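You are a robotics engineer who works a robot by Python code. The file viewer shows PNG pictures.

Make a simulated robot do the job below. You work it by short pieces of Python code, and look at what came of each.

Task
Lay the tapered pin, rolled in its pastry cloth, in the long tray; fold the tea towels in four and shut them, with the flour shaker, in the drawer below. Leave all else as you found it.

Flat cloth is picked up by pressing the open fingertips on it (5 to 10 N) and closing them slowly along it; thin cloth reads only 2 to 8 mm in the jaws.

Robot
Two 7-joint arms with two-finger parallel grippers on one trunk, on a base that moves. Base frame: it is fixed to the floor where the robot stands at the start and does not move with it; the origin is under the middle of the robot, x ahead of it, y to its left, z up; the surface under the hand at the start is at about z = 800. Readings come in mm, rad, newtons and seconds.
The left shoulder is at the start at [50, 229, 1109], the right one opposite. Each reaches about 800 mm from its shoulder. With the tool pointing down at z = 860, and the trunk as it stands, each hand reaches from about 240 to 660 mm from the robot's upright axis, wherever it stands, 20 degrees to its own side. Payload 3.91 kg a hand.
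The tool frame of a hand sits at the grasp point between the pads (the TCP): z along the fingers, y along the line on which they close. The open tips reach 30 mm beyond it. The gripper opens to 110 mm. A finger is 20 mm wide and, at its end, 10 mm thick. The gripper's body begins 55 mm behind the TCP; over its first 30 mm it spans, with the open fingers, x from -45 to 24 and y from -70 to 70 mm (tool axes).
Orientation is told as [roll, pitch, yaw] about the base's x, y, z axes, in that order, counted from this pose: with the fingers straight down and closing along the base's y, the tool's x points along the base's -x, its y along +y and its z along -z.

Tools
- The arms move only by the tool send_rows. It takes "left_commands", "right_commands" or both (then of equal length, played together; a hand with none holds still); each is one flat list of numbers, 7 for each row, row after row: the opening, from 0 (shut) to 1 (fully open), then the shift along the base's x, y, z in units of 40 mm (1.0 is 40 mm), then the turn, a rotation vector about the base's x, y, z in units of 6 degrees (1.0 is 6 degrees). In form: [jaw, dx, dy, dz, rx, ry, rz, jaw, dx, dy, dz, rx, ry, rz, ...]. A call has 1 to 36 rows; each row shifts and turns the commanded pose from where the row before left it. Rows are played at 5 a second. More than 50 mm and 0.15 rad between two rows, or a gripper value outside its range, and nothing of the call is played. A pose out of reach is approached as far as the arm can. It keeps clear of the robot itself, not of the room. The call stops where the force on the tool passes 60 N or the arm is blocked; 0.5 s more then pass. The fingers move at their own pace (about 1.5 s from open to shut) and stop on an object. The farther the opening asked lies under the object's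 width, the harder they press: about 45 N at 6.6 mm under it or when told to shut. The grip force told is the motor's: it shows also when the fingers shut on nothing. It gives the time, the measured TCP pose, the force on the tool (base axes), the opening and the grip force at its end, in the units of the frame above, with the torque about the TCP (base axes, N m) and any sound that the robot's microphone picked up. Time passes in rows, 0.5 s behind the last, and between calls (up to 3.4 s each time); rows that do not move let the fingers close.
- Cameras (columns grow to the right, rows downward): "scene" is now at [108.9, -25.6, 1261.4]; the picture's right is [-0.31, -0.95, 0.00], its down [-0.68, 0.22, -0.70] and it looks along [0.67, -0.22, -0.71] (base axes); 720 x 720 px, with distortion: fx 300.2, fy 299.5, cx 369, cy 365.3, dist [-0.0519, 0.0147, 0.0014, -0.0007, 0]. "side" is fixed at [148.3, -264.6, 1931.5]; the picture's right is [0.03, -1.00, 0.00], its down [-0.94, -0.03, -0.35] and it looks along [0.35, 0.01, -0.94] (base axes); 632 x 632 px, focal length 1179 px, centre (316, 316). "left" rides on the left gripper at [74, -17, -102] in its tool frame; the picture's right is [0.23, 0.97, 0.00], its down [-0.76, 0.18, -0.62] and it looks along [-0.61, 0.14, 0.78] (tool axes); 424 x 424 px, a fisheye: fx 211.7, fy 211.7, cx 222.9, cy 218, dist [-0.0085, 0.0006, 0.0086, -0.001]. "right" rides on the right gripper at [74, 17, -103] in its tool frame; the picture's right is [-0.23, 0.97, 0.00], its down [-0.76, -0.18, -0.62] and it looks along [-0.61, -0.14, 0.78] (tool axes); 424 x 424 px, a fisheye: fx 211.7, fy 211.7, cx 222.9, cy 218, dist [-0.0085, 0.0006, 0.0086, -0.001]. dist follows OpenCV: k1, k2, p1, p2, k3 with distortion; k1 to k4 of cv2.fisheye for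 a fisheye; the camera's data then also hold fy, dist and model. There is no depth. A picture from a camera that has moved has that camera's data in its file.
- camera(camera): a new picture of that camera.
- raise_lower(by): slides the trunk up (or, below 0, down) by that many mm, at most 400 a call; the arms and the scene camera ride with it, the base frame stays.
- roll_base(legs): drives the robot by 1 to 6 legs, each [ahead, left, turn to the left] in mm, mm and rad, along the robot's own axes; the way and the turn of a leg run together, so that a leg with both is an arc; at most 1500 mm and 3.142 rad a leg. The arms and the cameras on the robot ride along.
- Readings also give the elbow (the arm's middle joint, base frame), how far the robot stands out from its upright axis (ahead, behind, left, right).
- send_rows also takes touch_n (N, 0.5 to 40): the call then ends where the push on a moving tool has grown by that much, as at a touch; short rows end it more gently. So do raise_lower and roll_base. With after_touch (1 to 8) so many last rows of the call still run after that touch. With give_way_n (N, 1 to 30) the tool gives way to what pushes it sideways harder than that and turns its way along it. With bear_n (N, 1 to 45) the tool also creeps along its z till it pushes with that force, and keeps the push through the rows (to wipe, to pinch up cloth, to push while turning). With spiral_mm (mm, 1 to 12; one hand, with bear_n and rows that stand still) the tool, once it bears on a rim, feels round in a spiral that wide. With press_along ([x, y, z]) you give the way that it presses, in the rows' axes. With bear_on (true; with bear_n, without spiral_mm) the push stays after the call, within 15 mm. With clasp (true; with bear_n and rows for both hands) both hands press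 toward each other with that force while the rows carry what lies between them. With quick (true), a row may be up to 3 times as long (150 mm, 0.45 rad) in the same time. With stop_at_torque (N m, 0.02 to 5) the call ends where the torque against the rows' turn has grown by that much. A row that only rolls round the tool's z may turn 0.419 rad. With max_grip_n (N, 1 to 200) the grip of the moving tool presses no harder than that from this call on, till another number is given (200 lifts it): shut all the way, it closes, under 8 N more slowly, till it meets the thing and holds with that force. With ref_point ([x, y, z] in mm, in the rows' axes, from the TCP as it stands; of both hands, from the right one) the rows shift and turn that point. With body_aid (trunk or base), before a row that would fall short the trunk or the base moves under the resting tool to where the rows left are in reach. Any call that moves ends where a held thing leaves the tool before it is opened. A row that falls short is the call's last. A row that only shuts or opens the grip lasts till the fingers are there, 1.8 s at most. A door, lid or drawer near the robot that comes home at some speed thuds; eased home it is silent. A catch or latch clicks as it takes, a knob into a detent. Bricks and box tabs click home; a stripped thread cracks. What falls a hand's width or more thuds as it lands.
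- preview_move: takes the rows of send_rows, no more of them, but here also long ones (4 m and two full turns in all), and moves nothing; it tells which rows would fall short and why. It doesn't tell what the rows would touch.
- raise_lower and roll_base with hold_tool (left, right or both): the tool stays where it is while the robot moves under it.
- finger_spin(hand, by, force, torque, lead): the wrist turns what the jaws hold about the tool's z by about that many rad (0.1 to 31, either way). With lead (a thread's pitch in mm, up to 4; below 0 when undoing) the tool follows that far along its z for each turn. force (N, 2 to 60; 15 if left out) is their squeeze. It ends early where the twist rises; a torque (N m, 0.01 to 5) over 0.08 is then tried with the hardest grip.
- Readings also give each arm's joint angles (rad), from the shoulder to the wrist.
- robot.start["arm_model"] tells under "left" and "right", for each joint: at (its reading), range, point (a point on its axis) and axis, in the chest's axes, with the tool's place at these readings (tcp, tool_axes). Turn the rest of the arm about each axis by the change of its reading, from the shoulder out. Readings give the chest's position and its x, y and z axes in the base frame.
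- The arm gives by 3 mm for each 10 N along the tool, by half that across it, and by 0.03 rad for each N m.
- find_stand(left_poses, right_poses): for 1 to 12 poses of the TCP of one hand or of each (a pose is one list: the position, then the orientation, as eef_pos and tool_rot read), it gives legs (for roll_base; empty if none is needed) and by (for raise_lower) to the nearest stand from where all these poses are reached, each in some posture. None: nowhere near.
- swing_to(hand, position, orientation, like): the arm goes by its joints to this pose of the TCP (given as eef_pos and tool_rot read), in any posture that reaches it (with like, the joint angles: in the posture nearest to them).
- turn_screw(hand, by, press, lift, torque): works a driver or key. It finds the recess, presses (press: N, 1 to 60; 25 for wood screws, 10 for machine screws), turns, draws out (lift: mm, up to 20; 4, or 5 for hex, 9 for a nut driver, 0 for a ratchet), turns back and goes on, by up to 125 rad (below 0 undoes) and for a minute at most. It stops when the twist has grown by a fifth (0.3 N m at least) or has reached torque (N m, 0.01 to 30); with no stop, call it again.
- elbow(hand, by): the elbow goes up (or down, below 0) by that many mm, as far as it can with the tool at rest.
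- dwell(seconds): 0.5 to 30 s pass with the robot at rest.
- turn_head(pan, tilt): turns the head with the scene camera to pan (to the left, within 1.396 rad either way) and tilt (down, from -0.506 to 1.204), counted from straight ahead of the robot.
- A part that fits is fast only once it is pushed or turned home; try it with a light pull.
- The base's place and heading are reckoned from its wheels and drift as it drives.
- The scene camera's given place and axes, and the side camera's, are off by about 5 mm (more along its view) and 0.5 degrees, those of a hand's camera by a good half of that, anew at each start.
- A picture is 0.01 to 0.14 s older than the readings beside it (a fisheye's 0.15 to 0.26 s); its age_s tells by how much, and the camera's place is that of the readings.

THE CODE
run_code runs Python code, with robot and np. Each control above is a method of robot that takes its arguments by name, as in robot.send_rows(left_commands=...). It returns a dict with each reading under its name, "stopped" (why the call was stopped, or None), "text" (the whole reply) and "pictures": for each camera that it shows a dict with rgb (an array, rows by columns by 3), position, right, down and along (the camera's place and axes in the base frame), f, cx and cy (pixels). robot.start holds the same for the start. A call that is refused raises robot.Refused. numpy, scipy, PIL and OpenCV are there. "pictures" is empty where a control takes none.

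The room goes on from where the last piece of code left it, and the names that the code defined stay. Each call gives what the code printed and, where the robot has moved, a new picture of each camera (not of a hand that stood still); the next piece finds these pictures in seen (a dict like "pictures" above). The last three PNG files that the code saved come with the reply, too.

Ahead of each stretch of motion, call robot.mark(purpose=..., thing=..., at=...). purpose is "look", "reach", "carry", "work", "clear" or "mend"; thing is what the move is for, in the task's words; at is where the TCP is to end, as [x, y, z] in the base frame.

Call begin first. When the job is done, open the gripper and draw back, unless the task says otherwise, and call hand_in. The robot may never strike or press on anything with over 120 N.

Request:
begin()

```text
The code runs in /workdir/runs/start0.
time: 0.0
left_eef_pos: [413.3, -24.0, 970.6]
left_tool_rot: [-0.002, 0.002, -0.009]
left_ft_force: [0.0, 0.0, 0.0]
left_ft_torque: [0.0, 0.0, 0.0]
left_finger_gap: 109.9
left_finger_force: 0.2
left_joint angles: [1.639, 0.197, -1.487, 1.637, -1.496, 1.662, -1.703]
left_elbow: [357.0, 269.9, 1132.0]
right_eef_pos: [330.4, -352.4, 1004.5]
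right_tool_rot: [-0.004, 0.002, 0.002]
right_ft_force: [0.0, 0.0, 0.0]
right_ft_torque: [0.0, 0.0, 0.0]
right_finger_gap: 109.9
right_finger_force: 0.0
right_joint angles: [-0.103, 1.934, 0.229, 2.178, 1.932, -1.464, 0.646]
right_elbow: [81.2, -516.9, 1220.9]
trunk travel left (down, up): [-329.0, 174.0]
robot x, y, heading: [0.6, -0.2, -0.003]
stands out: [460.0, 300.0, 320.0, 590.0]
chest position: [0.0, 0.1, 1109.2]
chest axes: [[1.0, 0.0, 0.0], [0.0, 1.0, 0.0], [0.0, 0.0, 1.0]]
head pan, tilt: [-0.312, 0.791]
at 0 s; pictures: scene, right, left, side
```

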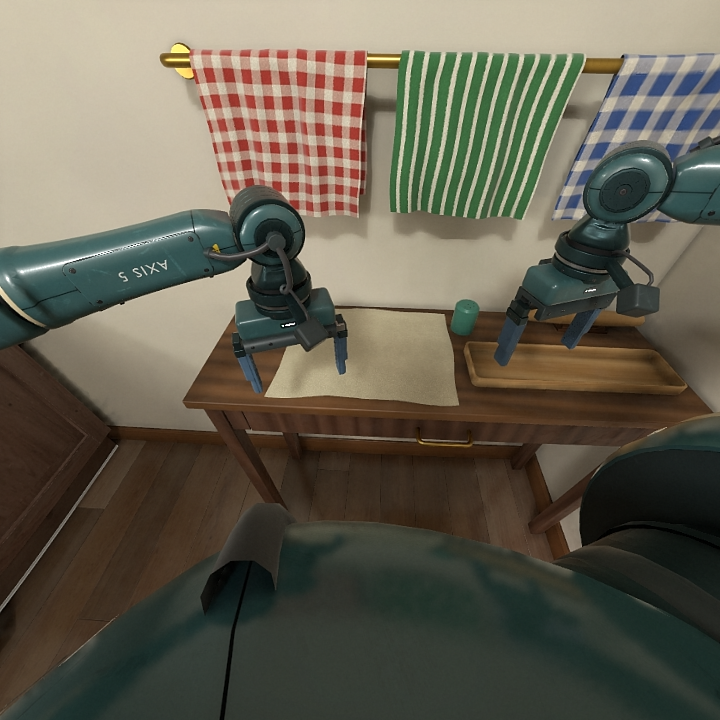

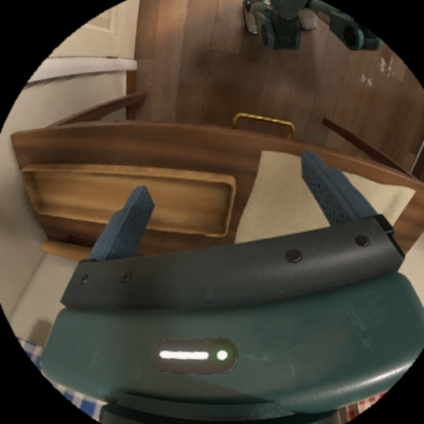

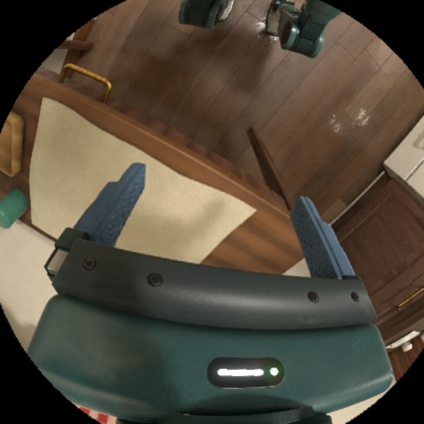

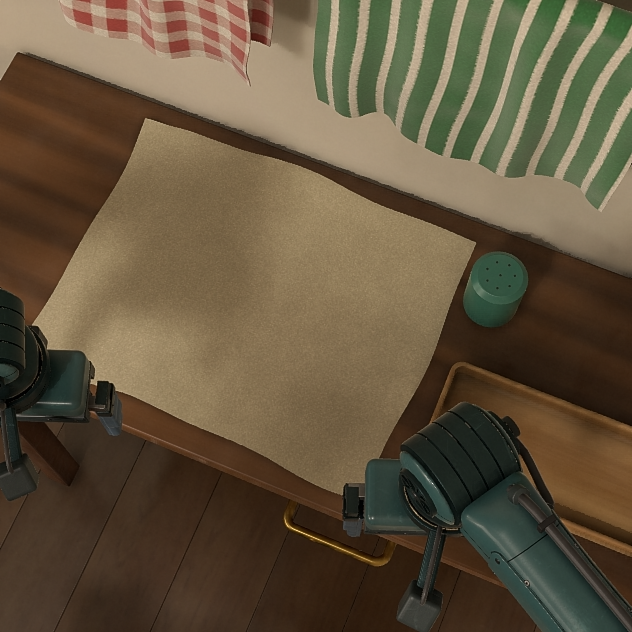

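```python
import cv2, json
from PIL import Image
S=robot.start
print(S.keys())
for k,v in S['pictures'].items():
    print(k,{a:(b if a!='rgb' else b.shape) for a,b in v.items()})
print(S['arm_model'])
def save(img,name,scale=1,crop=None):
    if crop is not None:
        x0,y0,x1,y1=crop; img=img[y0:y1,x0:x1]
    im=cv2.resize(img,None,fx=scale,fy=scale,interpolation=cv2.INTER_CUBIC)
    Image.fromarray(im).save(name)
save(S['pictures']['scene']['rgb'],'a.png',3,(380,240,720,560))
save(S['pictures']['scene']['rgb'],'b.png',2,(140,20,720,460))
save(S['pictures']['right']['rgb'],'c.png',2.5)
```

```text
dict_keys(['stopped', 'text', 'time', 'left_eef_pos', 'left_tool_rot', 'left_ft_force', 'left_ft_torque', 'left_finger_gap', 'left_finger_force', 'left_joint angles', 'left_elbow', 'right_eef_pos', 'right_tool_rot', 'right_ft_force', 'right_ft_torque', 'right_finger_gap', 'right_finger_force', 'right_joint angles', 'right_elbow', 'trunk travel left (down, up)', 'robot x, y, heading', 'stands out', 'chest position', 'chest axes', 'head pan, tilt', 'pictures', 'arm_model'])
scene {'position': array([ 108.9,  -25.6, 1261.4]), 'right': array([-0.3068, -0.9518,  0.    ]), 'down': array([-0.6766,  0.2181, -0.7033]), 'along': array([ 0.6694, -0.2157, -0.7109]), 'f': 300.2, 'cx': 369.0, 'cy': 365.3, 'fy': 299.5, 'dist': array([-0.0519,  0.0147,  0.0014, -0.0007,  0.    ]), 'model': 'radial', 'age_s': 0.055, 'rgb': (720, 720, 3)}
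right {'position': array([ 257. , -335. , 1107.5]), 'right': array([ 0.2255,  0.9742, -0.0057]), 'down': array([ 0.7635, -0.1731,  0.6222]), 'along': array([ 0.6051, -0.1446, -0.7829]), 'f': 211.7, 'cx': 222.9, 'cy': 218.0, 'fy': 211.7, 'dist': array([-0.0085,  0.0006,  0.0086, -0.001 ]), 'model': 'fisheye', 'age_s': 0.165, 'rgb': (424, 424, 3)}
left {'position': array([ 340. ,  -40.1, 1073.6]), 'right': array([-0.2191,  0.9758, -0.0019]), 'down': array([0.7647, 0.1729, 0.6208]), 'along': array([ 0.606 ,  0.1345, -0.784 ]), 'f': 211.7, 'cx': 222.9, 'cy': 218.0, 'fy': 211.7, 'dist': array([-0.0085,  0.0006,  0.0086, -0.001 ]), 'model': 'fisheye', 'age_s': 0.203, 'rgb': (424, 424, 3)}
side {'position': array([ 148.3, -264.6, 1931.5]), 'right': array([ 0.0341, -0.9994,  0.    ]), 'down': array([-0.9359, -0.0319, -0.3509]), 'along': array([ 0.3507,  0.012 , -0.9364]), 'f': 1179.3, 'cx': 316.0, 'cy': 316.0, 'age_s': 0.053, 'rgb': (632, 632, 3)}
{'left': {'at': [1.63869, 0.19722, -1.4872, 1.63782, -1.49557, 1.6619, -1.70274], 'range': [[-1.15192, 2.96706], [-0.40143, 2.56563], [-2.56563, 2.56563], [0.03491, 2.51327], [-2.86234, 2.86234], [-2.00713, 2.00713], [-3.00197, 3.00197]], 'point': [[50.0, 164.6, 0.0], [50.0, 229.0, 0.0], [141.0, 247.2, 6.2], [357.1, 270.2, 22.5], [388.7, 177.9, 32.8], [413.8, -23.7, 51.5], [413.7, -23.7, -3.5]], 'axis': [[0.0, -1.0, 0.0], [-0.0678, 0.0, 0.9977], [-0.9784, -0.1959, -0.0664], [0.0838, -0.0819, -0.9931], [-0.1232, 0.9881, -0.0919], [0.9923, 0.1235, -0.0022], [0.002, 0.0013, 1.0]], 'slides': [False, False, False, False, False, False, False], 'tcp': [413.4, -23.9, -138.4], 'tool_axes': [[-1.0, 0.0081, 0.002], [0.0081, 1.0, -0.0013], [-0.002, -0.0013, -1.0]]}, 'right': {'at': [-0.10315, 1.934, 0.22864, 2.17835, 1.93243, -1.46346, 0.64612], 'range':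 [[-1.15192, 2.96706], [-0.40143, 2.56563], [-2.56563, 2.56563], [0.03491, 2.51327], [-2.86234, 2.86234], [-2.00713, 2.00713], [-3.00197, 3.00197]], 'point': [[50.0, -164.6, 0.0], [50.0, -229.0, 0.0], [53.4, -315.9, 32.9], [81.2, -517.2, 111.8], [169.1, -474.0, 108.2], [330.8, -351.7, 85.5], [330.7, -351.9, 30.5]], 'axis': [[0.0, -1.0, 0.0], [-0.9947, 0.0, 0.103], [0.0366, -0.9347, 0.3534], [-0.1318, 0.3461, 0.9289], [0.7924, 0.5998, -0.111], [0.6037, -0.7972, 0.0017], [-0.0021, -0.0038, -1.0]], 'slides': [False, False, False, False, False, False, False], 'tcp': [330.4, -352.4, -104.5], 'tool_axes': [[-1.0, -0.0021, 0.0021], [-0.0021, 1.0, -0.0038], [-0.0021, -0.0038, -1.0]]}}
at 0 s; pictures: a.png, b.png, c.png
```

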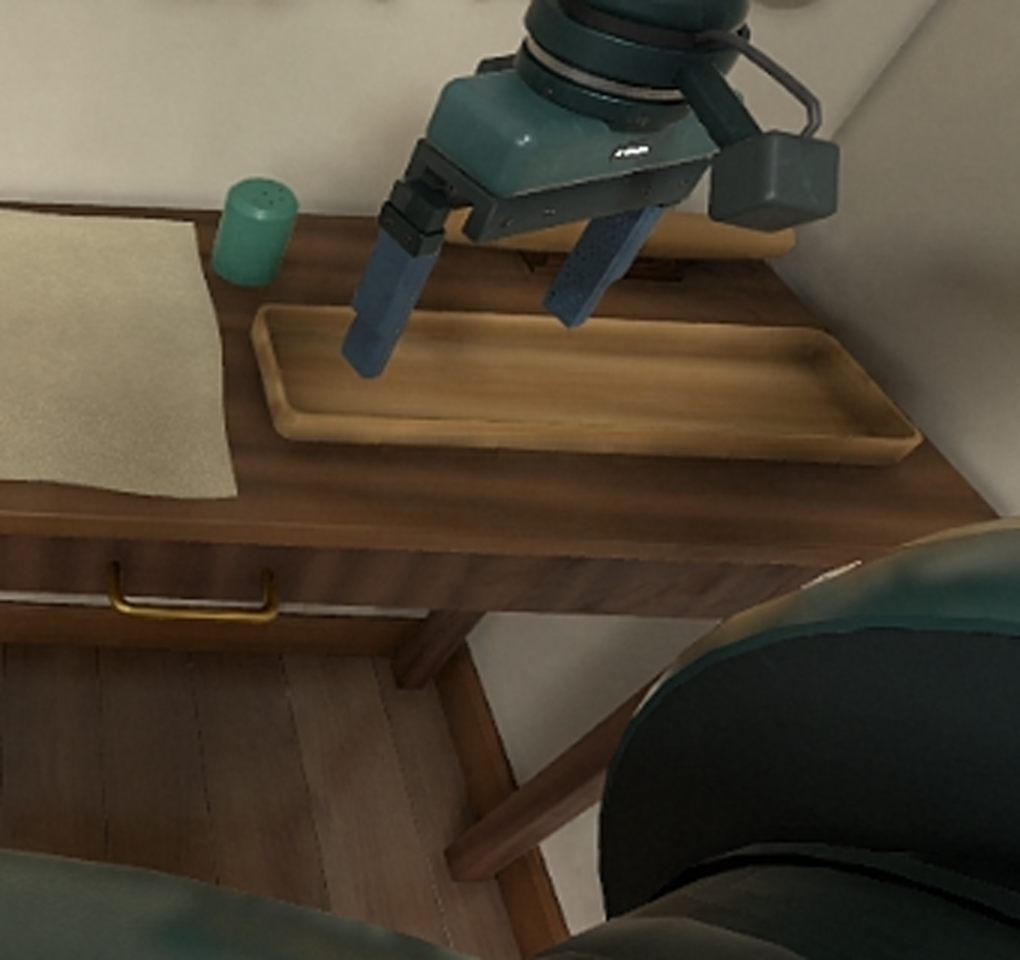

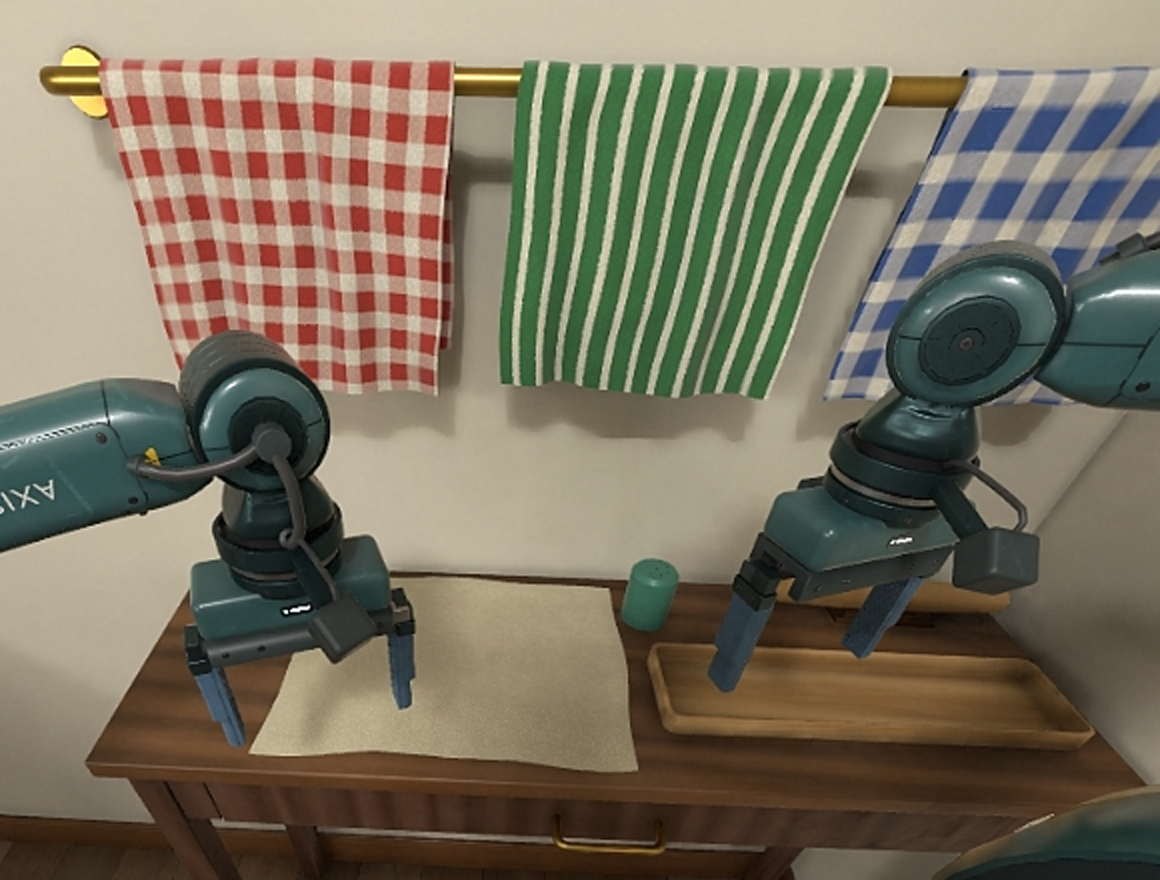

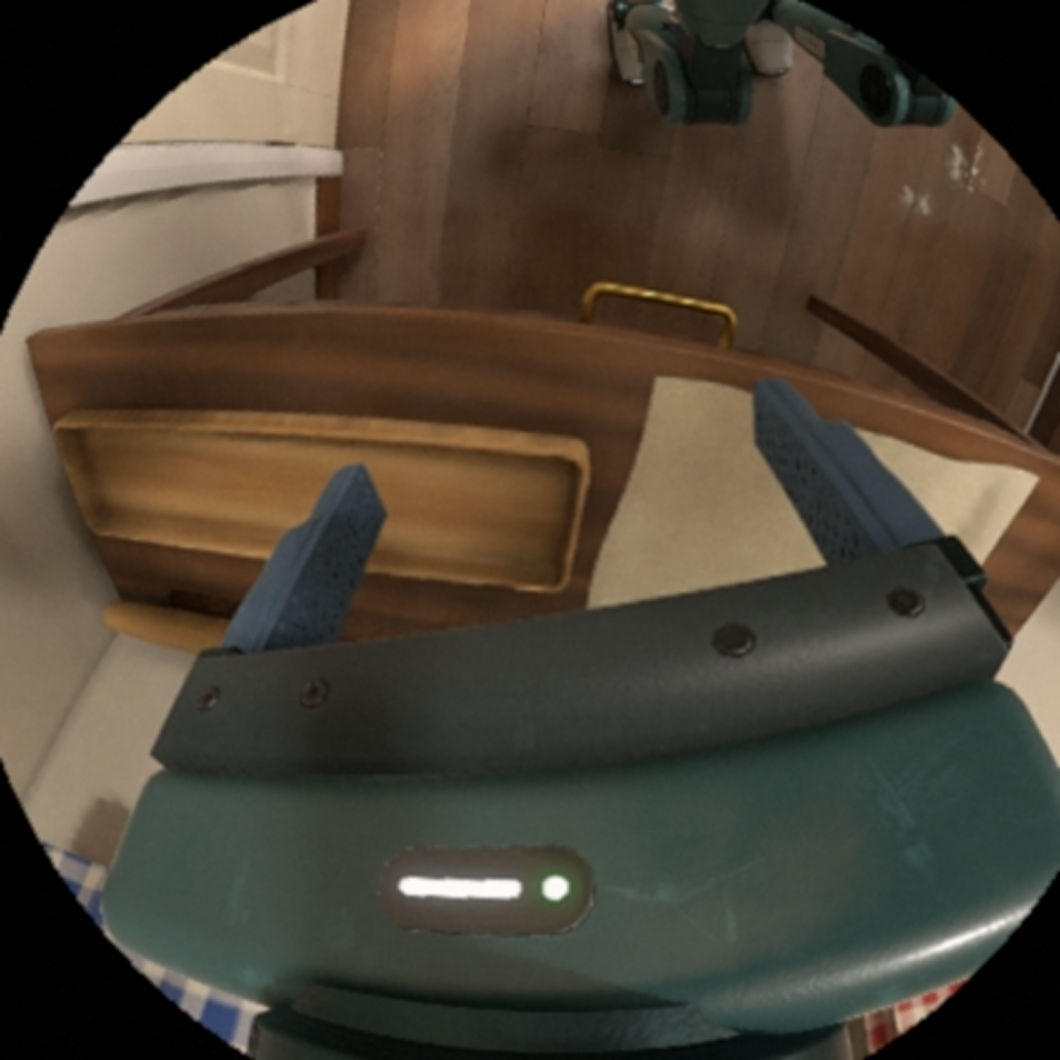

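```python
def ray(P,u,v):
    fx=P['f']; fy=P.get('fy',fx)
    K=np.array([[fx,0,P['cx']],[0,fy,P['cy']],[0,0,1.]])
    pt=np.array([[[u,v]]],float)
    if P.get('model')=='fisheye':
        xd=(u-P['cx'])/fx; yd=(v-P['cy'])/fy
        td=np.hypot(xd,yd); k=P['dist']; t=td
        for _ in range(30):
            f=t*(1+k[0]*t**2+k[1]*t**4+k[2]*t**6+k[3]*t**8)-td
            df=1+3*k[0]*t**2+5*k[1]*t**4+7*k[2]*t**6+9*k[3]*t**8
            t-=f/df
        s=np.sin(t)/max(td,1e-9); c=np.array([xd*s,yd*s,np.cos(t)])
    elif 'dist' in P:
        xy=cv2.undistortPointsIter(pt,K,np.array(P['dist']),None,None,(3,100,1e-9))[0,0]; c=np.array([xy[0],xy[1],1])
    else:
        c=np.array([(u-P['cx'])/fx,(v-P['cy'])/fy,1])
    d=c[0]*np.array(P['right'])+c[1]*np.array(P['down'])+c[2]*np.array(P['along'])
    return np.array(P['position'],float),d/np.linalg.norm(d)
def onz(P,u,v,z):
    o,d=ray(P,u,v); return o+d*(z-o[2])/d[2]
def onplane(P,u,v,p0,n):
    o,d=ray(P,u,v); n=np.array(n,float); return o+d*np.dot(np.array(p0)-o,n)/np.dot(d,n)
def proj(P,X):
    X=np.atleast_2d(np.array(X,float))-np.array(P['position'])
    c=np.stack([X@np.array(P['right']),X@np.array(P['down']),X@np.array(P['along'])],1)
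    fx=P['f']; fy=P.get('fy',fx)
    if P.get('model')=='fisheye':
        r=np.hypot(c[:,0],c[:,1]); t=np.arctan2(r,c[:,2]); k=P['dist']
        td=t*(1+k[0]*t**2+k[1]*t**4+k[2]*t**6+k[3]*t**8)
        x=c[:,0]/np.maximum(r,1e-9)*td; y=c[:,1]/np.maximum(r,1e-9)*td
    else:
        x=c[:,0]/c[:,2]; y=c[:,1]/c[:,2]
        if 'dist' in P:
            k1,k2,p1,p2,k3=P['dist']; r2=x*x+y*y; g=1+k1*r2+k2*r2**2+k3*r2**3
            x,y=x*g+2*p1*x*y+p2*(r2+2*x*x), y*g+p1*(r2+2*y*y)+2*p2*x*y
    return np.stack([x*fx+P['cx'],y*fy+P['cy']],1)
def tri(*obs):
    A=np.zeros((3,3)); b=np.zeros(3); R=[]
    for P,u,v in obs:
        o,d=ray(P,u,v); M=np.eye(3)-np.outer(d,d); A+=M; b+=M@o; R.append((o,M))
    X=np.linalg.solve(A,b)
    return X,[round(float(np.linalg.norm(M@(X-o))),1) for o,M in R]
np.set_printoptions(precision=1,suppress=True)
P0=S['pictures']; sc=P0['scene']; sd=P0['side']; rc=P0['right']; lc=P0['left']
print('cloth FR',tri((sc,444.5,314),(sd,476,242)))
print('cloth NL',tri((sc,265,396.5),(lc,256,210)))
print('cloth NR',tri((sc,459,405),(lc,43,97),(rc,262,151)))
print('shaker top',tri((sc,467,304),(sd,500,275)))
print('table FL',onz(sd,19,53,800), 'FR along',onz(sd,632,276,800))
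print('table NL',onz(sc,183,402,800),'table NR',onz(rc,11,135,800))
for n,p in dict(FL=(146,119),FR=(476,242),NLish=(33,322),front1=(120,392),front2=(340,495)).items(): print(n,onz(sd,*p,801))
print('front edge',onz(sd,122,428,800),onz(sd,340,516,800),onz(sd,500,578,800))
print('green BL',tri((sc,390,212),(sd,318,97)),'green BR',tri((sc,523,219),(sd,600,210)))
print('red BR',tri((sc,358.5,217),(sd,249,85)))
print('handle',tri((sc,419,442),(sd,289,525)),tri((sc,469,445),(sd,383,563)))
```

```text
cloth FR (array([ 662.5, -413.9,  799.2]), [1.9, 1.9])
cloth NL (array([524.7,  56. , 798.8]), [0.3, 0.3])
cloth NR (array([ 380.6, -300.6,  807.3]), [8.0, 4.6, 4.9])
shaker top (array([ 598.1, -426.7,  868.1]), [3.5, 3.5])
table FL [874.6  92.5 800. ] FR along [ 627.6 -576.3  800. ]
table NL [559.1 212.2 800. ] table NR [ 181.4 -773.1  800. ]
FL [795.  -56.7 801. ]
FR [ 660.2 -414.9  801. ]
NLish [555.3  38.7 801. ]
front1 [483.9 -57.1 801. ]
front2 [ 387.4 -279.7  801. ]
front edge [447.2 -62.3 800. ] [ 367.2 -280.2  800. ] [ 313.5 -433.1  800. ]
green BL (array([ 668.5, -248.2, 1067.9]), [0.4, 0.4]) green BR (array([ 573.6, -480.3, 1064.7]), [1.0, 1.0])
red BR (array([ 682.4, -189.4, 1060.4]), [0.2, 0.2])
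handle (array([ 377.6, -225.3,  712.1]), [5.8, 5.8]) (array([ 343.6, -324.7,  701.7]), [5.2, 5.2])
at 0 s; pictures: none, as the robot has not moved
```

```python
robot.mark(purpose="look",thing="tapered pin, long tray and tea towels",at=[330,-352,1004])
r=robot.turn_head(pan=-0.8,tilt=0.45)
print(r['text'])
print(r['pictures'].keys())
```

```text
time: 1.3
left_eef_pos: [413.3, -24.0, 970.6]
left_tool_rot: [-0.002, 0.002, -0.009]
left_ft_force: [0.1, 0.0, -0.1]
left_ft_torque: [0.0, 0.01, 0.0]
left_finger_gap: 109.9
left_finger_force: 0.1
left_joint angles: [1.639, 0.197, -1.487, 1.637, -1.496, 1.662, -1.703]
left_elbow: [357.0, 269.9, 1132.0]
right_eef_pos: [330.4, -352.4, 1004.5]
right_tool_rot: [-0.004, 0.002, 0.002]
right_ft_force: [0.1, 0.0, -0.1]
right_ft_torque: [0.0, 0.01, 0.01]
right_finger_gap: 109.9
right_finger_force: 0.1
right_joint angles: [-0.103, 1.934, 0.229, 2.178, 1.932, -1.464, 0.646]
right_elbow: [81.2, -516.9, 1220.9]
trunk travel left (down, up): [-329.0, 174.0]
robot x, y, heading: [0.6, -0.2, -0.003]
stands out: [460.0, 300.0, 320.0, 590.0]
chest position: [0.0, 0.1, 1109.2]
chest axes: [[1.0, 0.0, 0.0], [0.0, 1.0, 0.0], [0.0, 0.0, 1.0]]
head pan, tilt: [-0.798, 0.452]
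dict_keys([])
at 1 s; pictures: scene, side
```

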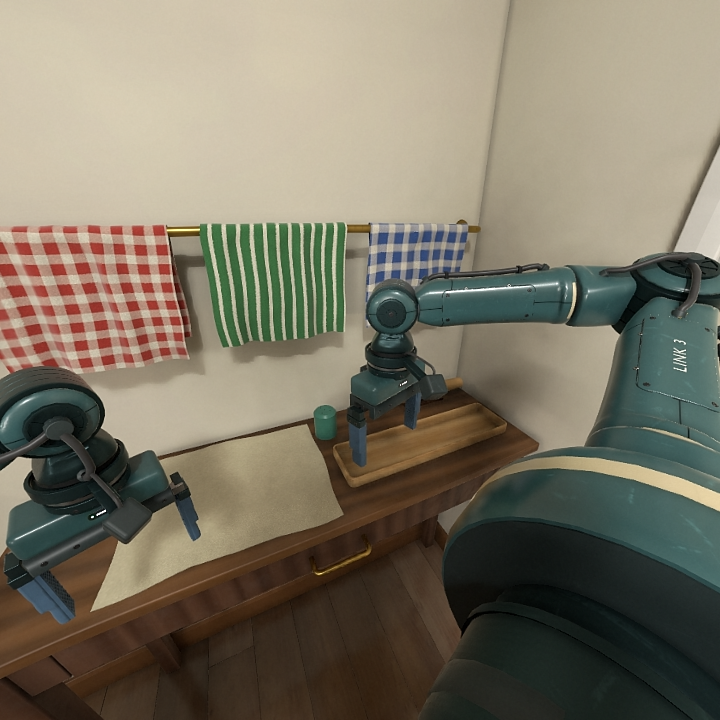

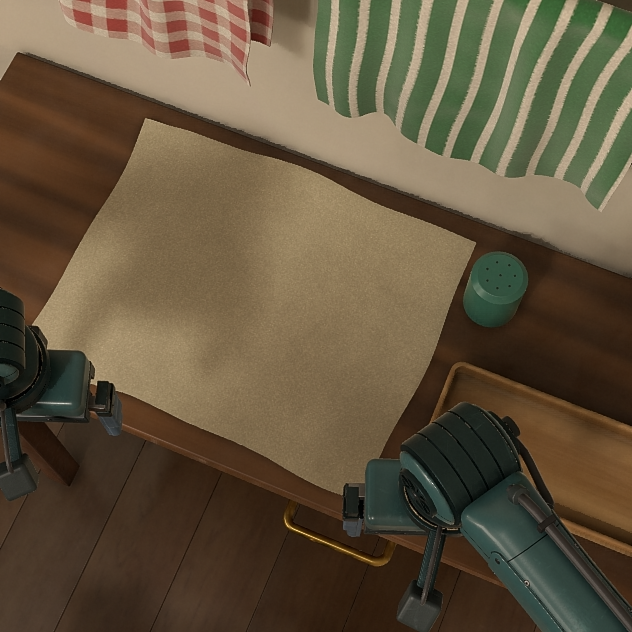

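```python
sc2=seen['scene']
TH=np.radians(-20.3)
def setframe(th):
    global TH,RT
    TH=th; RT=np.array([[np.cos(th),-np.sin(th),0],[np.sin(th),np.cos(th),0],[0,0,1]])
setframe(TH)
def T(p): return np.array(p,float)@RT      # base -> table
def B(p): return np.array(p,float)@RT.T    # table -> base
def onX(P,u,v,X): return T(onplane(P,u,v,B([X,0,0]),RT[:,0]))
def onY(P,u,v,Y): return T(onplane(P,u,v,B([0,Y,0]),RT[:,1]))
def onZ(P,u,v,z): return T(onz(P,u,v,z))
print('front edge sd',[onZ(sd,*p,800) for p in [(122,424),(340,512),(500,576)]])
print('back edge sd',[onZ(sd,*p,800) for p in [(19,53),(300,152),(632,276)]])
print('table NL',onZ(sc,183,402,800),'NR',onZ(sc2,539,443,800),onZ(rc,11,135,800))
print('tray rim sc',[onZ(sc,*p,825) for p in [(466,342),(656,349),(688,386),(472,377)]])
print('tray rim sc2',[onZ(sc2,*p,825) for p in [(333,446),(478,402),(508,424),(351,479)]])
print('tray sd',onZ(sd,456,362,825),onZ(sd,632,425,825),onZ(sd,632,550,825))
print('tray corners',T(tri((sc,466,342),(sd,456,362))[0]),T(tri((sc,688,386),(rc,21,168))[0]),T(tri((sc,472,377),(rc,235,177))[0]))
print('pin end',T(tri((sc,644,320),(rc,42,246))[0]),T(tri((sc2,462,382),(rc,42,246))[0]))
for X in (700,720,740):
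  print(X,'rail',[onX(sc,*p,X) for p in [(163,59),(191,50),(367,51),(402,52),(586,54),(624,55)]])
  print(X,'rail2',[onX(sc2,*p,X) for p in [(166,226),(201,224),(346,223),(370,224),(468,225),(480,229)]])
print('mount',onX(sc,182,60,790),onX(sc2,461,224,790))
print('corner',onX(sc2,512,5,790),onX(sc2,462,350,790))
save(sc2['rgb'],'a.png',3,(280,200,560,520))
save(sc2['rgb'],'b.png',2.5,(0,440,460,720))
save(sc['rgb'],'c.png',3,(170,380,560,500))
```

```text
front edge sd [array([444.8,  98.5, 800. ]), array([ 445.2, -134. ,  800. ]), array([ 446. , -296.8,  800. ])]
back edge sd [array([788.2, 390.2, 800. ]), array([792. ,  51.6, 800. ]), array([ 788.5, -322.8,  800. ])]
table NL [450.7 393.  800. ] NR [ 450.1 -657.2  800. ] [ 438.4 -662.1  800. ]
tray rim sc [array([ 624.9, -181. ,  825. ]), array([ 623. , -613.1,  825. ]), array([ 512.7, -607.5,  825. ]), array([ 518.5, -173.2,  825. ])]
tray rim sc2 [array([ 634. , -186.4,  825. ]), array([ 631.4, -622.3,  825. ]), array([ 518.6, -617.6,  825. ]), array([ 525.3, -186.3,  825. ])]
tray sd [ 622.1 -186.   825. ] [ 626.2 -365.6  825. ] [ 510.5 -400.7  825. ]
tray corners [ 623.9 -183.5  824.2] [ 485.7 -568.8  857.9] [ 516.1 -182.   814.1]
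pin end [ 595.7 -505.3  927.1] [ 646.9 -564.4  895.8]
700 rail [array([ 700. ,  334. , 1280.3]), array([ 700. ,  289.2, 1288.9]), array([ 700. ,   41.2, 1286.3]), array([ 700. ,   -7.2, 1285.3]), array([ 700. , -258. , 1284.9]), array([ 700. , -309. , 1283.8])]
700 rail2 [array([ 700. ,   38.5, 1290.1]), array([ 700. ,  -11.1, 1291.8]), array([ 700. , -260.6, 1290.2]), array([ 700. , -311.5, 1288.2]), array([ 700. , -563.8, 1287.2]), array([ 700. , -602.7, 1278.7])]
720 rail [array([ 720. ,  344.9, 1281. ]), array([ 720. ,  298.6, 1289.8]), array([ 720. ,   42.2, 1287.1]), array([ 720. ,   -7.9, 1286.1]), array([ 720. , -267.2, 1285.7]), array([ 720. , -320. , 1284.5])]
720 rail2 [array([ 720. ,   40.9, 1290.1]), array([ 720. ,  -10.5, 1291.8]), array([ 720. , -268.5, 1290.1]), array([ 720. , -321.1, 1288.1]), array([ 720. , -582. , 1287.1]), array([ 720. , -622.2, 1278.3])]
740 rail [array([ 740. ,  355.8, 1281.6]), array([ 740. ,  307.9, 1290.7]), array([ 740. ,   43.1, 1288. ]), array([ 740. ,   -8.6, 1287. ]), array([ 740. , -276.4, 1286.5]), array([ 740. , -330.9, 1285.3])]
740 rail2 [array([ 740. ,   43.3, 1290. ]), array([ 740. ,   -9.8, 1291.8]), array([ 740. , -276.3, 1290.1]), array([ 740. , -330.6, 1288. ]), array([ 740. , -600.2, 1286.9]), array([ 740. , -641.7, 1277.8])]
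mount [ 790.   351.5 1281.9] [ 790.  -621.1 1288.8]
corner [ 790.  -695.  1726.7] [ 790.  -685.6  914.6]
at 1 s; pictures: a.png, b.png, c.png
```

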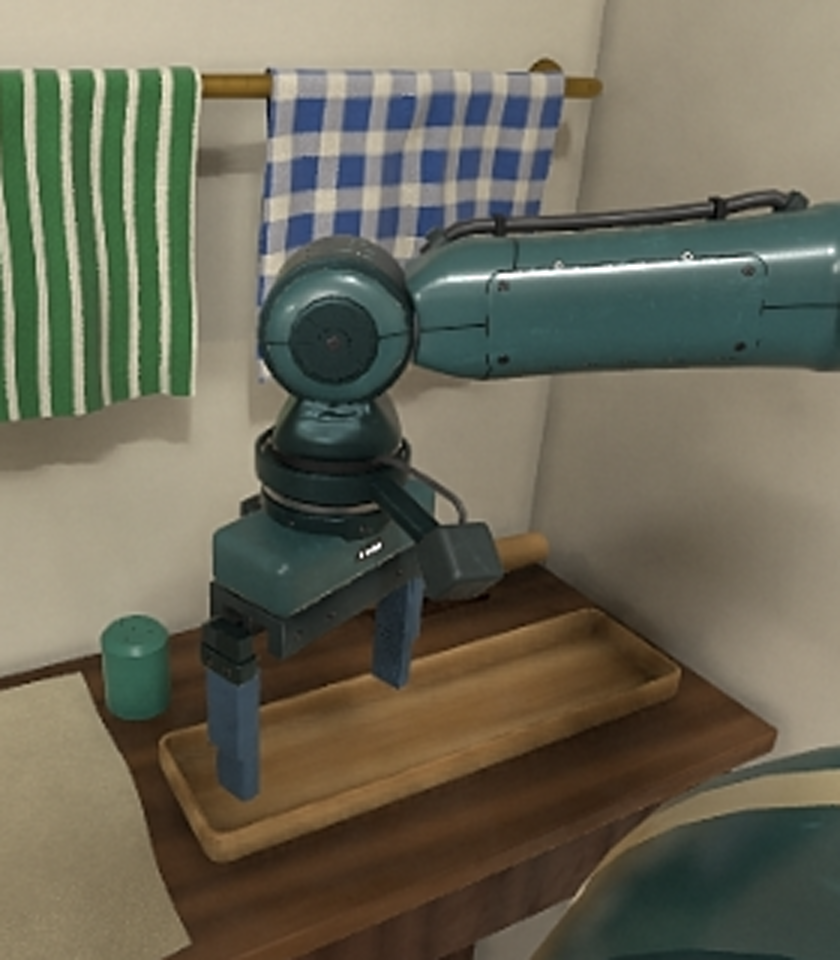

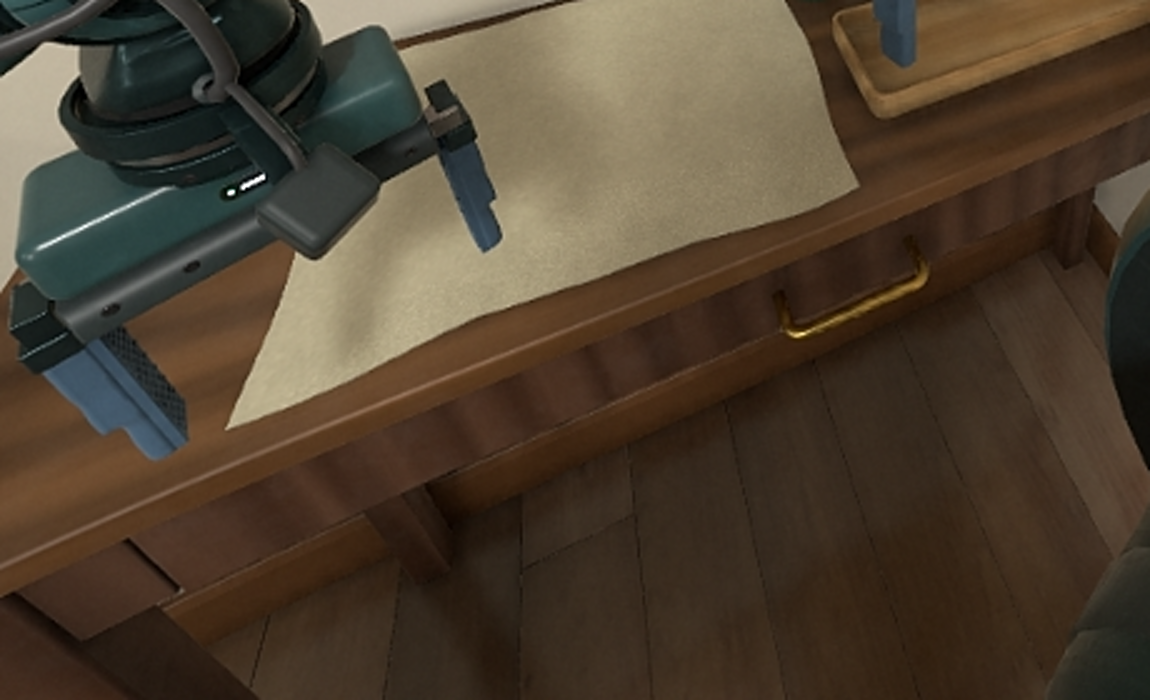

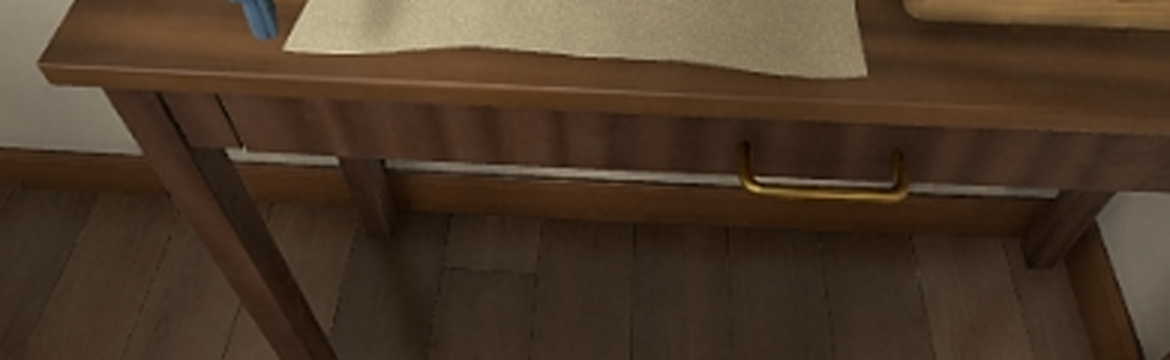

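```python
from scipy.spatial.transform import Rotation as Rot
from scipy.optimize import least_squares
AM=S['arm_model']
def fk(side,q,full=False):
    m=AM[side]; R=np.eye(3); t=np.zeros(3); pts=[]
    for i in range(7):
        p=np.array(m['point'][i]); a=np.array(m['axis'][i]); a=a/np.linalg.norm(a)
        pts.append(R@p+t)
        Ri=Rot.from_rotvec(a*(q[i]-m['at'][i])).as_matrix()
        t=R@(p-Ri@p)+t; R=R@Ri
    tcp=R@np.array(m['tcp'])+t; Rt=R@np.array(m['tool_axes']).T
    return (tcp,Rt,np.array(pts)) if full else (tcp,Rt)
R0=np.array([[-1,0,0],[0,1,0],[0,0,-1.]])
def rpy2R(r): return Rot.from_euler('xyz',r).as_matrix()@R0
def R2rpy(R): return Rot.from_matrix(R@R0.T).as_euler('xyz')
print(rpy2R(S['left_tool_rot']).round(3), fk('left',S['left_joint angles']))
for s in ('left','right'):
    p=np.array(AM[s]['point']); print(s,np.linalg.norm(p[3]-p[1]),np.linalg.norm(p[5]-p[3]))
    print('zero',fk(s,np.zeros(7),True))
print('knee R',tri((rc,281,38),(lc,202,14)),'knee L',tri((rc,360,38),(lc,303,42)))
print('foot',onz(rc,307,27,0),onz(rc,252,30,0))
for X in (700,720,740):
    print(X,'pin',onX(sc,644,320,X),onX(sc,528,314,X),'rest',onX(sc,555,329,X),onX(sc,607,331,X),'sc2',onX(sc2,462,382,X))
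print('rest front on table',onZ(sc,558,332,800),onZ(sc,607,334,800))
print('red back corner',T(tri((sc,365.5,194),(sd,271.5,45))[0]),T(tri((sc2,190,336),(sd,271.5,45))[0]))
print('red front corner',T(tri((sc,358.5,217),(sd,249,85))[0]),T(tri((sc2,188.5,360),(sd,249,85))[0]))
save(sd['rgb'],'a.png',2.5,(0,0,632,260))
save(lc['rgb'],'b.png',2.5)
save(sc2['rgb'],'c.png',3,(0,200,400,400))
```

```text
[[-1.  0. -0.]
 [ 0.  1. -0.]
 [ 0. -0. -1.]] (array([ 413.7,  -23.9, -138.2]), array([[-1.,  0., -0.],
       [ 0.,  1., -0.],
       [ 0., -0., -1.]]))
left 310.66718526423097 300.7209670109485
zero (array([  49.9,  228.9, -800. ]), array([[-1., -0., -0.],
       [-0.,  1., -0.],
       [ 0., -0., -1.]]), array([[  50. ,  164.6,    0. ],
       [  50. ,  229. ,    0. ],
       [  50. ,  229. ,  -93. ],
       [  69.9,  228.9, -310. ],
       [  49.9,  228.9, -406.1],
       [  50. ,  229. , -610.1],
       [  50. ,  229. , -665.1]]))
right 310.6958641501364 300.63615883655785
zero (array([  50.1, -229.2, -800. ]), array([[-1.,  0., -0.],
       [ 0.,  1., -0.],
       [ 0., -0., -1.]]), array([[  50. , -164.6,    0. ],
       [  50. , -229. ,    0. ],
       [  50. , -229. ,  -93. ],
       [  70. , -229. , -310. ],
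       [  50.1, -229.1, -406. ],
       [  50.1, -229.2, -610. ],
       [  50.1, -229.2, -665. ]]))
knee R (array([ 160. , -140.6,  427. ]), [0.7, 0.7]) knee L (array([151.7, 165.1, 389.3]), [0.4, 0.4])
foot [ 45.9 127.9   0. ] [  41.5 -150.9    0. ]
700 pin [ 700.  -617.3  848.8] [ 700.  -335.   853.7] rest [ 700.  -417.2  812.4] [ 700.  -547.8  812. ] sc2 [ 700.  -617.1  857.4]
720 pin [ 720.  -638.7  834.8] [ 720.  -346.8  839.8] rest [ 720.  -431.9  797.1] [ 720.  -566.8  796.7] sc2 [ 720.  -637.1  842.6]
740 pin [ 740.  -660.1  820.8] [ 740.  -358.7  826. ] rest [ 740.  -446.5  781.9] [ 740.  -585.9  781.5] sc2 [ 740.  -657.1  827.8]
rest front on table [ 704.4 -432.   800. ] [ 703.4 -556.3  800. ]
red back corner [ 729.2   46.8 1094.7] [ 725.7   46.7 1100.9]
red front corner [ 705.7   59.1 1060.4] [ 704.5   58.4 1062.7]
at 1 s; pictures: a.png, b.png, c.png
```

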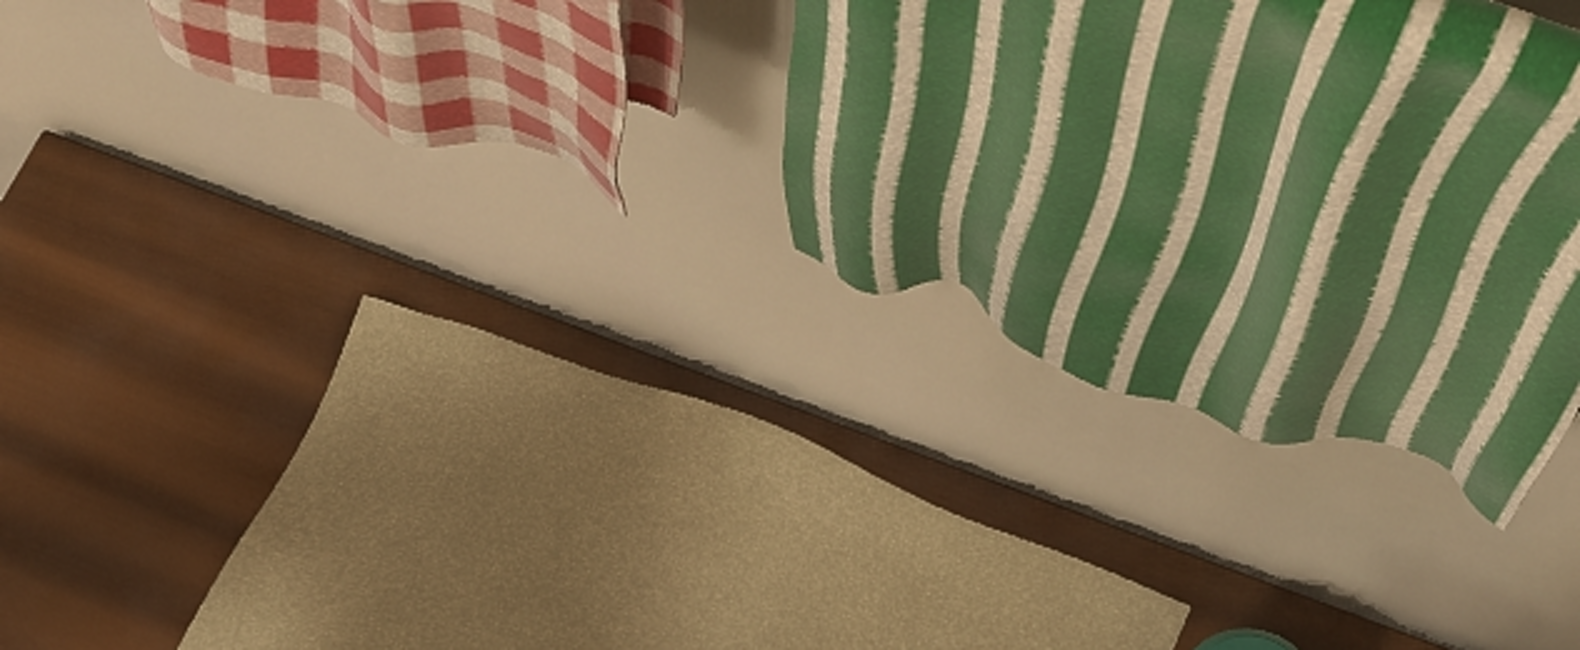

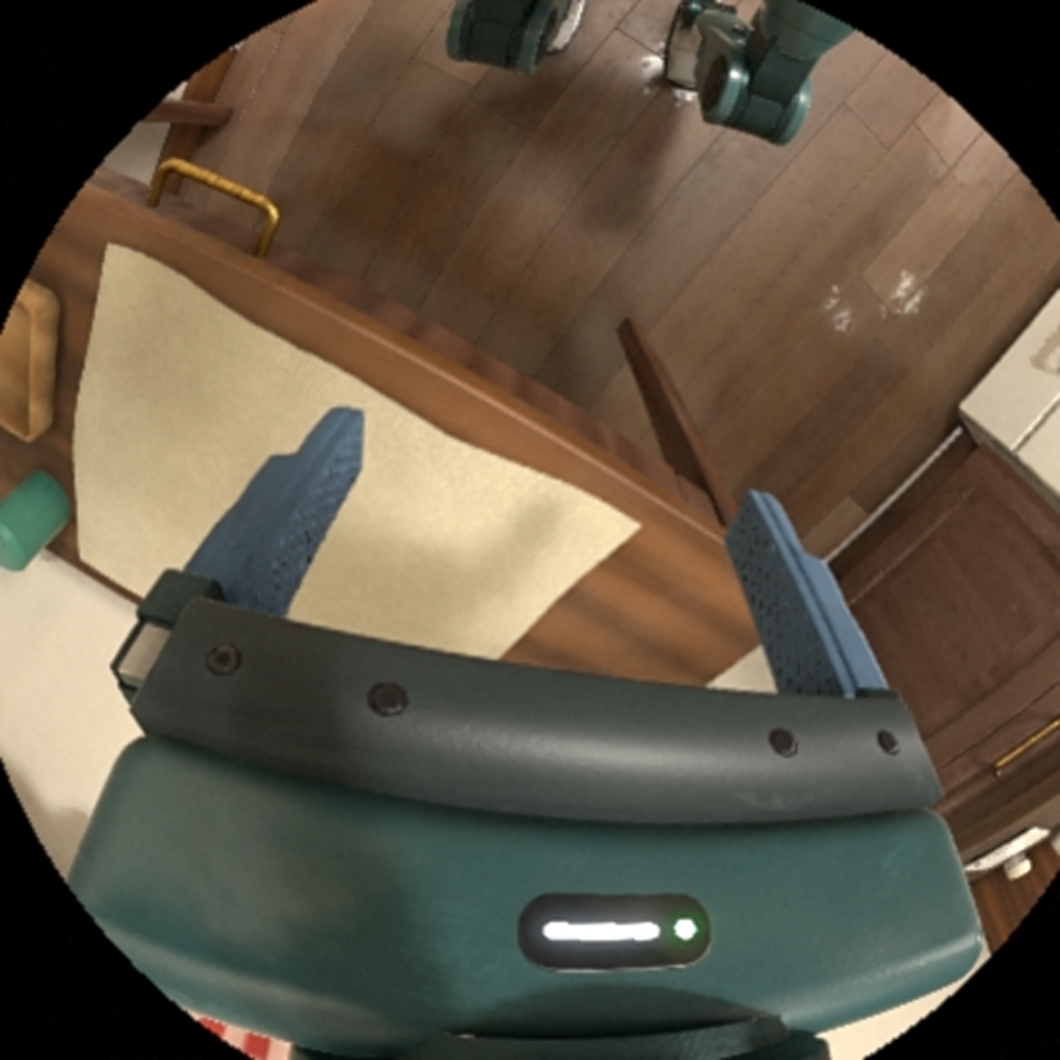

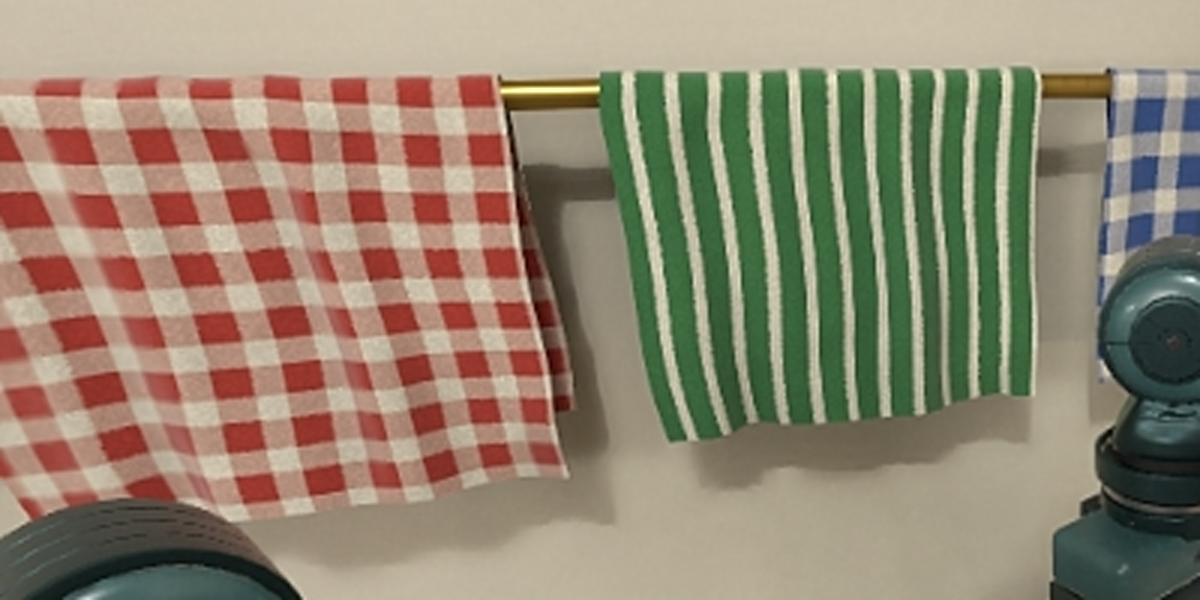

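```python
from scipy.spatial.transform import Slerp
def Ry(a): return Rot.from_euler('y',a,degrees=True).as_matrix()
def Rz(a): return Rot.from_euler('z',a,degrees=True).as_matrix()
def Rx(a): return Rot.from_euler('x',a,degrees=True).as_matrix()
def ori(tilt=0,spin=0,yaw=0,roll=0):
    # table frame; spin about tool axis (as yaw when pointing down), tilt>0: fingers point to the wall, then roll about X, yaw about Z
    return Rz(yaw)@Rx(roll)@Ry(-tilt)@Rz(spin)@R0
def jac(side,q):
    tcp,Rt,pts=fk(side,q,True); J=np.zeros((6,7))
    for i in range(7):
        dq=np.array(q,float); dq[i]+=1e-5; t2,R2=fk(side,dq)
        J[:3,i]=(t2-tcp)/1e-5/300; J[3:,i]=Rot.from_matrix(R2@Rt.T).as_rotvec()/1e-5
    return tcp,Rt,J
def ik(side,q0,p,R,iters=30):
    q=np.array(q0,float); rg=np.array(AM[side]['range'])
    def f(x):
        t,Rt=fk(side,x)
        mid=rg.mean(1); half=(rg[:,1]-rg[:,0])/2
        return np.r_[(t-p)/3,Rot.from_matrix(Rt@R.T).as_rotvec()*100,(x-q)*1.0,0.25*((x-mid)/half)**4]
    s=least_squares(f,np.clip(q,rg[:,0]+.021,rg[:,1]-.021),bounds=(rg[:,0]+.02,rg[:,1]-.02),max_nfev=iters)
    t,Rt=fk(side,s.x)
    return s.x,np.linalg.norm(t-p),np.degrees(np.linalg.norm(Rot.from_matrix(Rt@R.T).as_rotvec()))
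def simpath(side,q,poses,stand,chestz=1109.2,verbose=True,n=8):
    # poses in table frame, stand=(X,Y,heading in table frame deg)
    Rb=Rz(stand[2]); c=np.array([stand[0],stand[1],chestz])
    t,Rt=fk(side,q); p0=Rb@t+c; Ra=Rb@Rt
    for (p,R) in poses:
        sl=Slerp([0,1],Rot.from_matrix([Ra,R])); worst=0; jump=0
        for s in np.linspace(0,1,n+1)[1:]:
            pp=p0+(np.array(p)-p0)*s; RR=sl(s).as_matrix()
            qn,e,ea=ik(side,q,Rb.T@(pp-c),Rb.T@RR); jump=max(jump,np.abs(qn-q).max()); q=qn; worst=max(worst,e,ea)
        pts=fk(side,q,True)[2]
        if verbose: print(np.round(p),'q',[round(x,2) for x in q.tolist()],'err %.1f jump %.2f'%(worst,jump),'elbow',(Rb@pts[3]+c).round(),'wrist',(Rb@pts[5]+c).round())
        p0=np.array(p,float); Ra=R
    return q
qR=S['right_joint angles']; qL=S['left_joint angles']
for sp in (90,-90):
    print('right spin',sp)
    q=simpath('right',qR,[([660,-494,960],ori(25,sp)),([713,-494,858],ori(25,sp)),([640,-400,950],ori(20,sp)),([570,38,900],ori(0,sp)),([570,38,845],ori(0,sp)),([480,-55,830],ori(0,sp)),([600,-55,850],ori(-20,sp)),([760,-55,880],ori(30,sp)),([570,-398,850],ori(0,sp))],(110,20,0))
    print('left spin',sp)
    q=simpath('left',qL,[([480,130,950],ori(0,sp)),([480,130,830],ori(0,sp)),([600,130,850],ori(-20,sp)),([760,130,880],ori(30,sp))],(110,20,0))
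```

```text
right spin 90
[ 660 -494  960] q [-0.86, 2.04, 0.58, 1.31, 1.95, -0.9, -1.55] err 0.0 jump 0.35 elbow [ 286. -480. 1195.] wrist [ 580. -494. 1132.]
[ 713 -494  858] q [-1.13, 2.43, 0.15, 1.04, 2.84, -0.54, -2.02] err 7.8 jump 0.35 elbow [ 383. -409. 1192.] wrist [ 626. -490. 1034.]
[ 640 -400  950] q [-0.64, 2.48, 0.04, 1.58, 2.43, -0.59, -1.51] err 0.0 jump 0.09 elbow [ 324. -399. 1293.] wrist [ 575. -400. 1129.]
[570  38 900] q [-1.13, 2.55, 1.1, 1.98, 1.81, -1.03, -0.31] err 117.5 jump 0.26 elbow [ 405. -368. 1214.] wrist [ 513. -103. 1122.]
[570  38 845] q [-1.13, 2.55, 0.98, 2.01, 1.76, -0.9, -0.3] err 135.6 jump 0.02 elbow [ 406. -369. 1212.] wrist [ 508. -116. 1087.]
[480 -55 830] q [-1.13, 2.55, 0.86, 2.17, 1.63, -0.91, -0.15] err 125.4 jump 0.03 elbow [ 406. -370. 1210.] wrist [ 464. -122. 1051.]
[600 -55 850] q [-1.13, 2.55, 0.88, 1.76, 2.16, -1.11, -0.71] err 108.4 jump 0.09 elbow [ 406. -370. 1210.] wrist [ 576. -159. 1081.]
[760 -55 880] q [-1.13, 2.55, 0.89, 1.72, 1.32, -0.71, -0.32] err 118.3 jump 0.13 elbow [ 406. -370. 1210.] wrist [ 585. -164. 1085.]
[ 570 -398  850] q [-1.01, 2.14, 0.52, 1.59, 1.9, -1.03, -1.24] err 85.3 jump 0.14 elbow [ 317. -465. 1188.] wrist [ 570. -398. 1040.]
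left spin 90
[480 130 950] q [1.7, 0.66, -1.6, 2.08, -1.46, 1.56, -0.15] err 0.0 jump 0.21 elbow [ 415.  424. 1141.] wrist [ 480.  130. 1140.]
[480 130 830] q [1.49, 0.64, -1.79, 2.04, -1.75, 1.37, -0.14] err 0.0 jump 0.04 elbow [ 420.  417. 1085.] wrist [ 480.  130. 1020.]
[600 130 850] q [1.48, 0.36, -1.7, 1.21, -1.33, 1.63, -0.73] err 0.0 jump 0.13 elbow [ 456.  340. 1081.] wrist [ 665.  130. 1028.]
[760 130 880] q [1.56, 0.36, -1.78, 1.22, -1.95, 1.06, -0.55] err 0.0 jump 0.10 elbow [ 457.  339. 1103.] wrist [ 665.  130. 1044.]
right spin -90
[ 660 -494  960] q [-0.77, 2.13, 0.37, 1.31, 2.12, -0.81, 1.53] err 0.0 jump 0.13 elbow [ 293. -468. 1218.] wrist [ 580. -494. 1132.]
[ 713 -494  858] q [-1.13, 2.43, 0.15, 1.04, 2.84, -0.54, 1.12] err 7.8 jump 0.34 elbow [ 383. -409. 1192.] wrist [ 626. -490. 1034.]
[ 640 -400  950] q [-0.64, 2.48, 0.03, 1.58, 2.43, -0.59, 1.63] err 0.0 jump 0.09 elbow [ 324. -398. 1294.] wrist [ 575. -400. 1129.]
[570  38 900] q [-1.13, 2.55, 1.1, 1.98, 1.81, -1.03, 2.83] err 117.5 jump 0.26 elbow [ 405. -368. 1214.] wrist [ 513. -103. 1122.]
[570  38 845] q [-1.13, 2.55, 0.98, 2.01, 1.76, -0.9, 2.84] err 135.6 jump 0.02 elbow [ 406. -369. 1212.] wrist [ 508. -116. 1087.]
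[480 -55 830] q [-1.13, 2.55, 0.86, 2.16, 1.64, -0.91, 2.98] err 125.3 jump 0.02 elbow [ 406. -370. 1210.] wrist [ 466. -123. 1051.]
[600 -55 850] q [-1.13, 2.55, 0.88, 1.76, 2.16, -1.11, 2.43] err 108.4 jump 0.09 elbow [ 406. -370. 1210.] wrist [ 576. -159. 1081.]
[760 -55 880] q [-1.13, 2.55, 0.89, 1.72, 1.33, -0.71, 2.82] err 118.3 jump 0.13 elbow [ 406. -370. 1210.] wrist [ 585. -164. 1085.]
[ 570 -398  850] q [-1.0, 2.14, 0.52, 1.59, 1.9, -1.03, 1.9] err 85.3 jump 0.14 elbow [ 317. -465. 1188.] wrist [ 570. -398. 1040.]
left spin -90
[480 130 950] q [1.54, 0.58, -1.43, 2.2, -1.57, 1.73, -2.98] err 39.6 jump 0.20 elbow [ 430.  402. 1104.] wrist [ 435.  103. 1140.]
[480 130 830] q [2.12, 0.2, -2.55, 2.14, -1.57, 0.61, -2.98] err 37.8 jump 0.22 elbow [ 429.  301. 1255.] wrist [ 448.  127. 1010.]
[600 130 850] q [1.53, 0.45, -1.73, 1.84, -1.57, 1.47, -2.98] err 107.4 jump 0.20 elbow [ 447.  367. 1095.] wrist [ 518.   80. 1044.]
[760 130 880] q [1.97, 0.15, -2.55, 1.48, -1.94, 0.56, -2.98] err 92.6 jump 0.54 elbow [ 450.  286. 1214.] wrist [ 613.  128. 1016.]
at 1 s; pictures: none, as the robot has not moved
```

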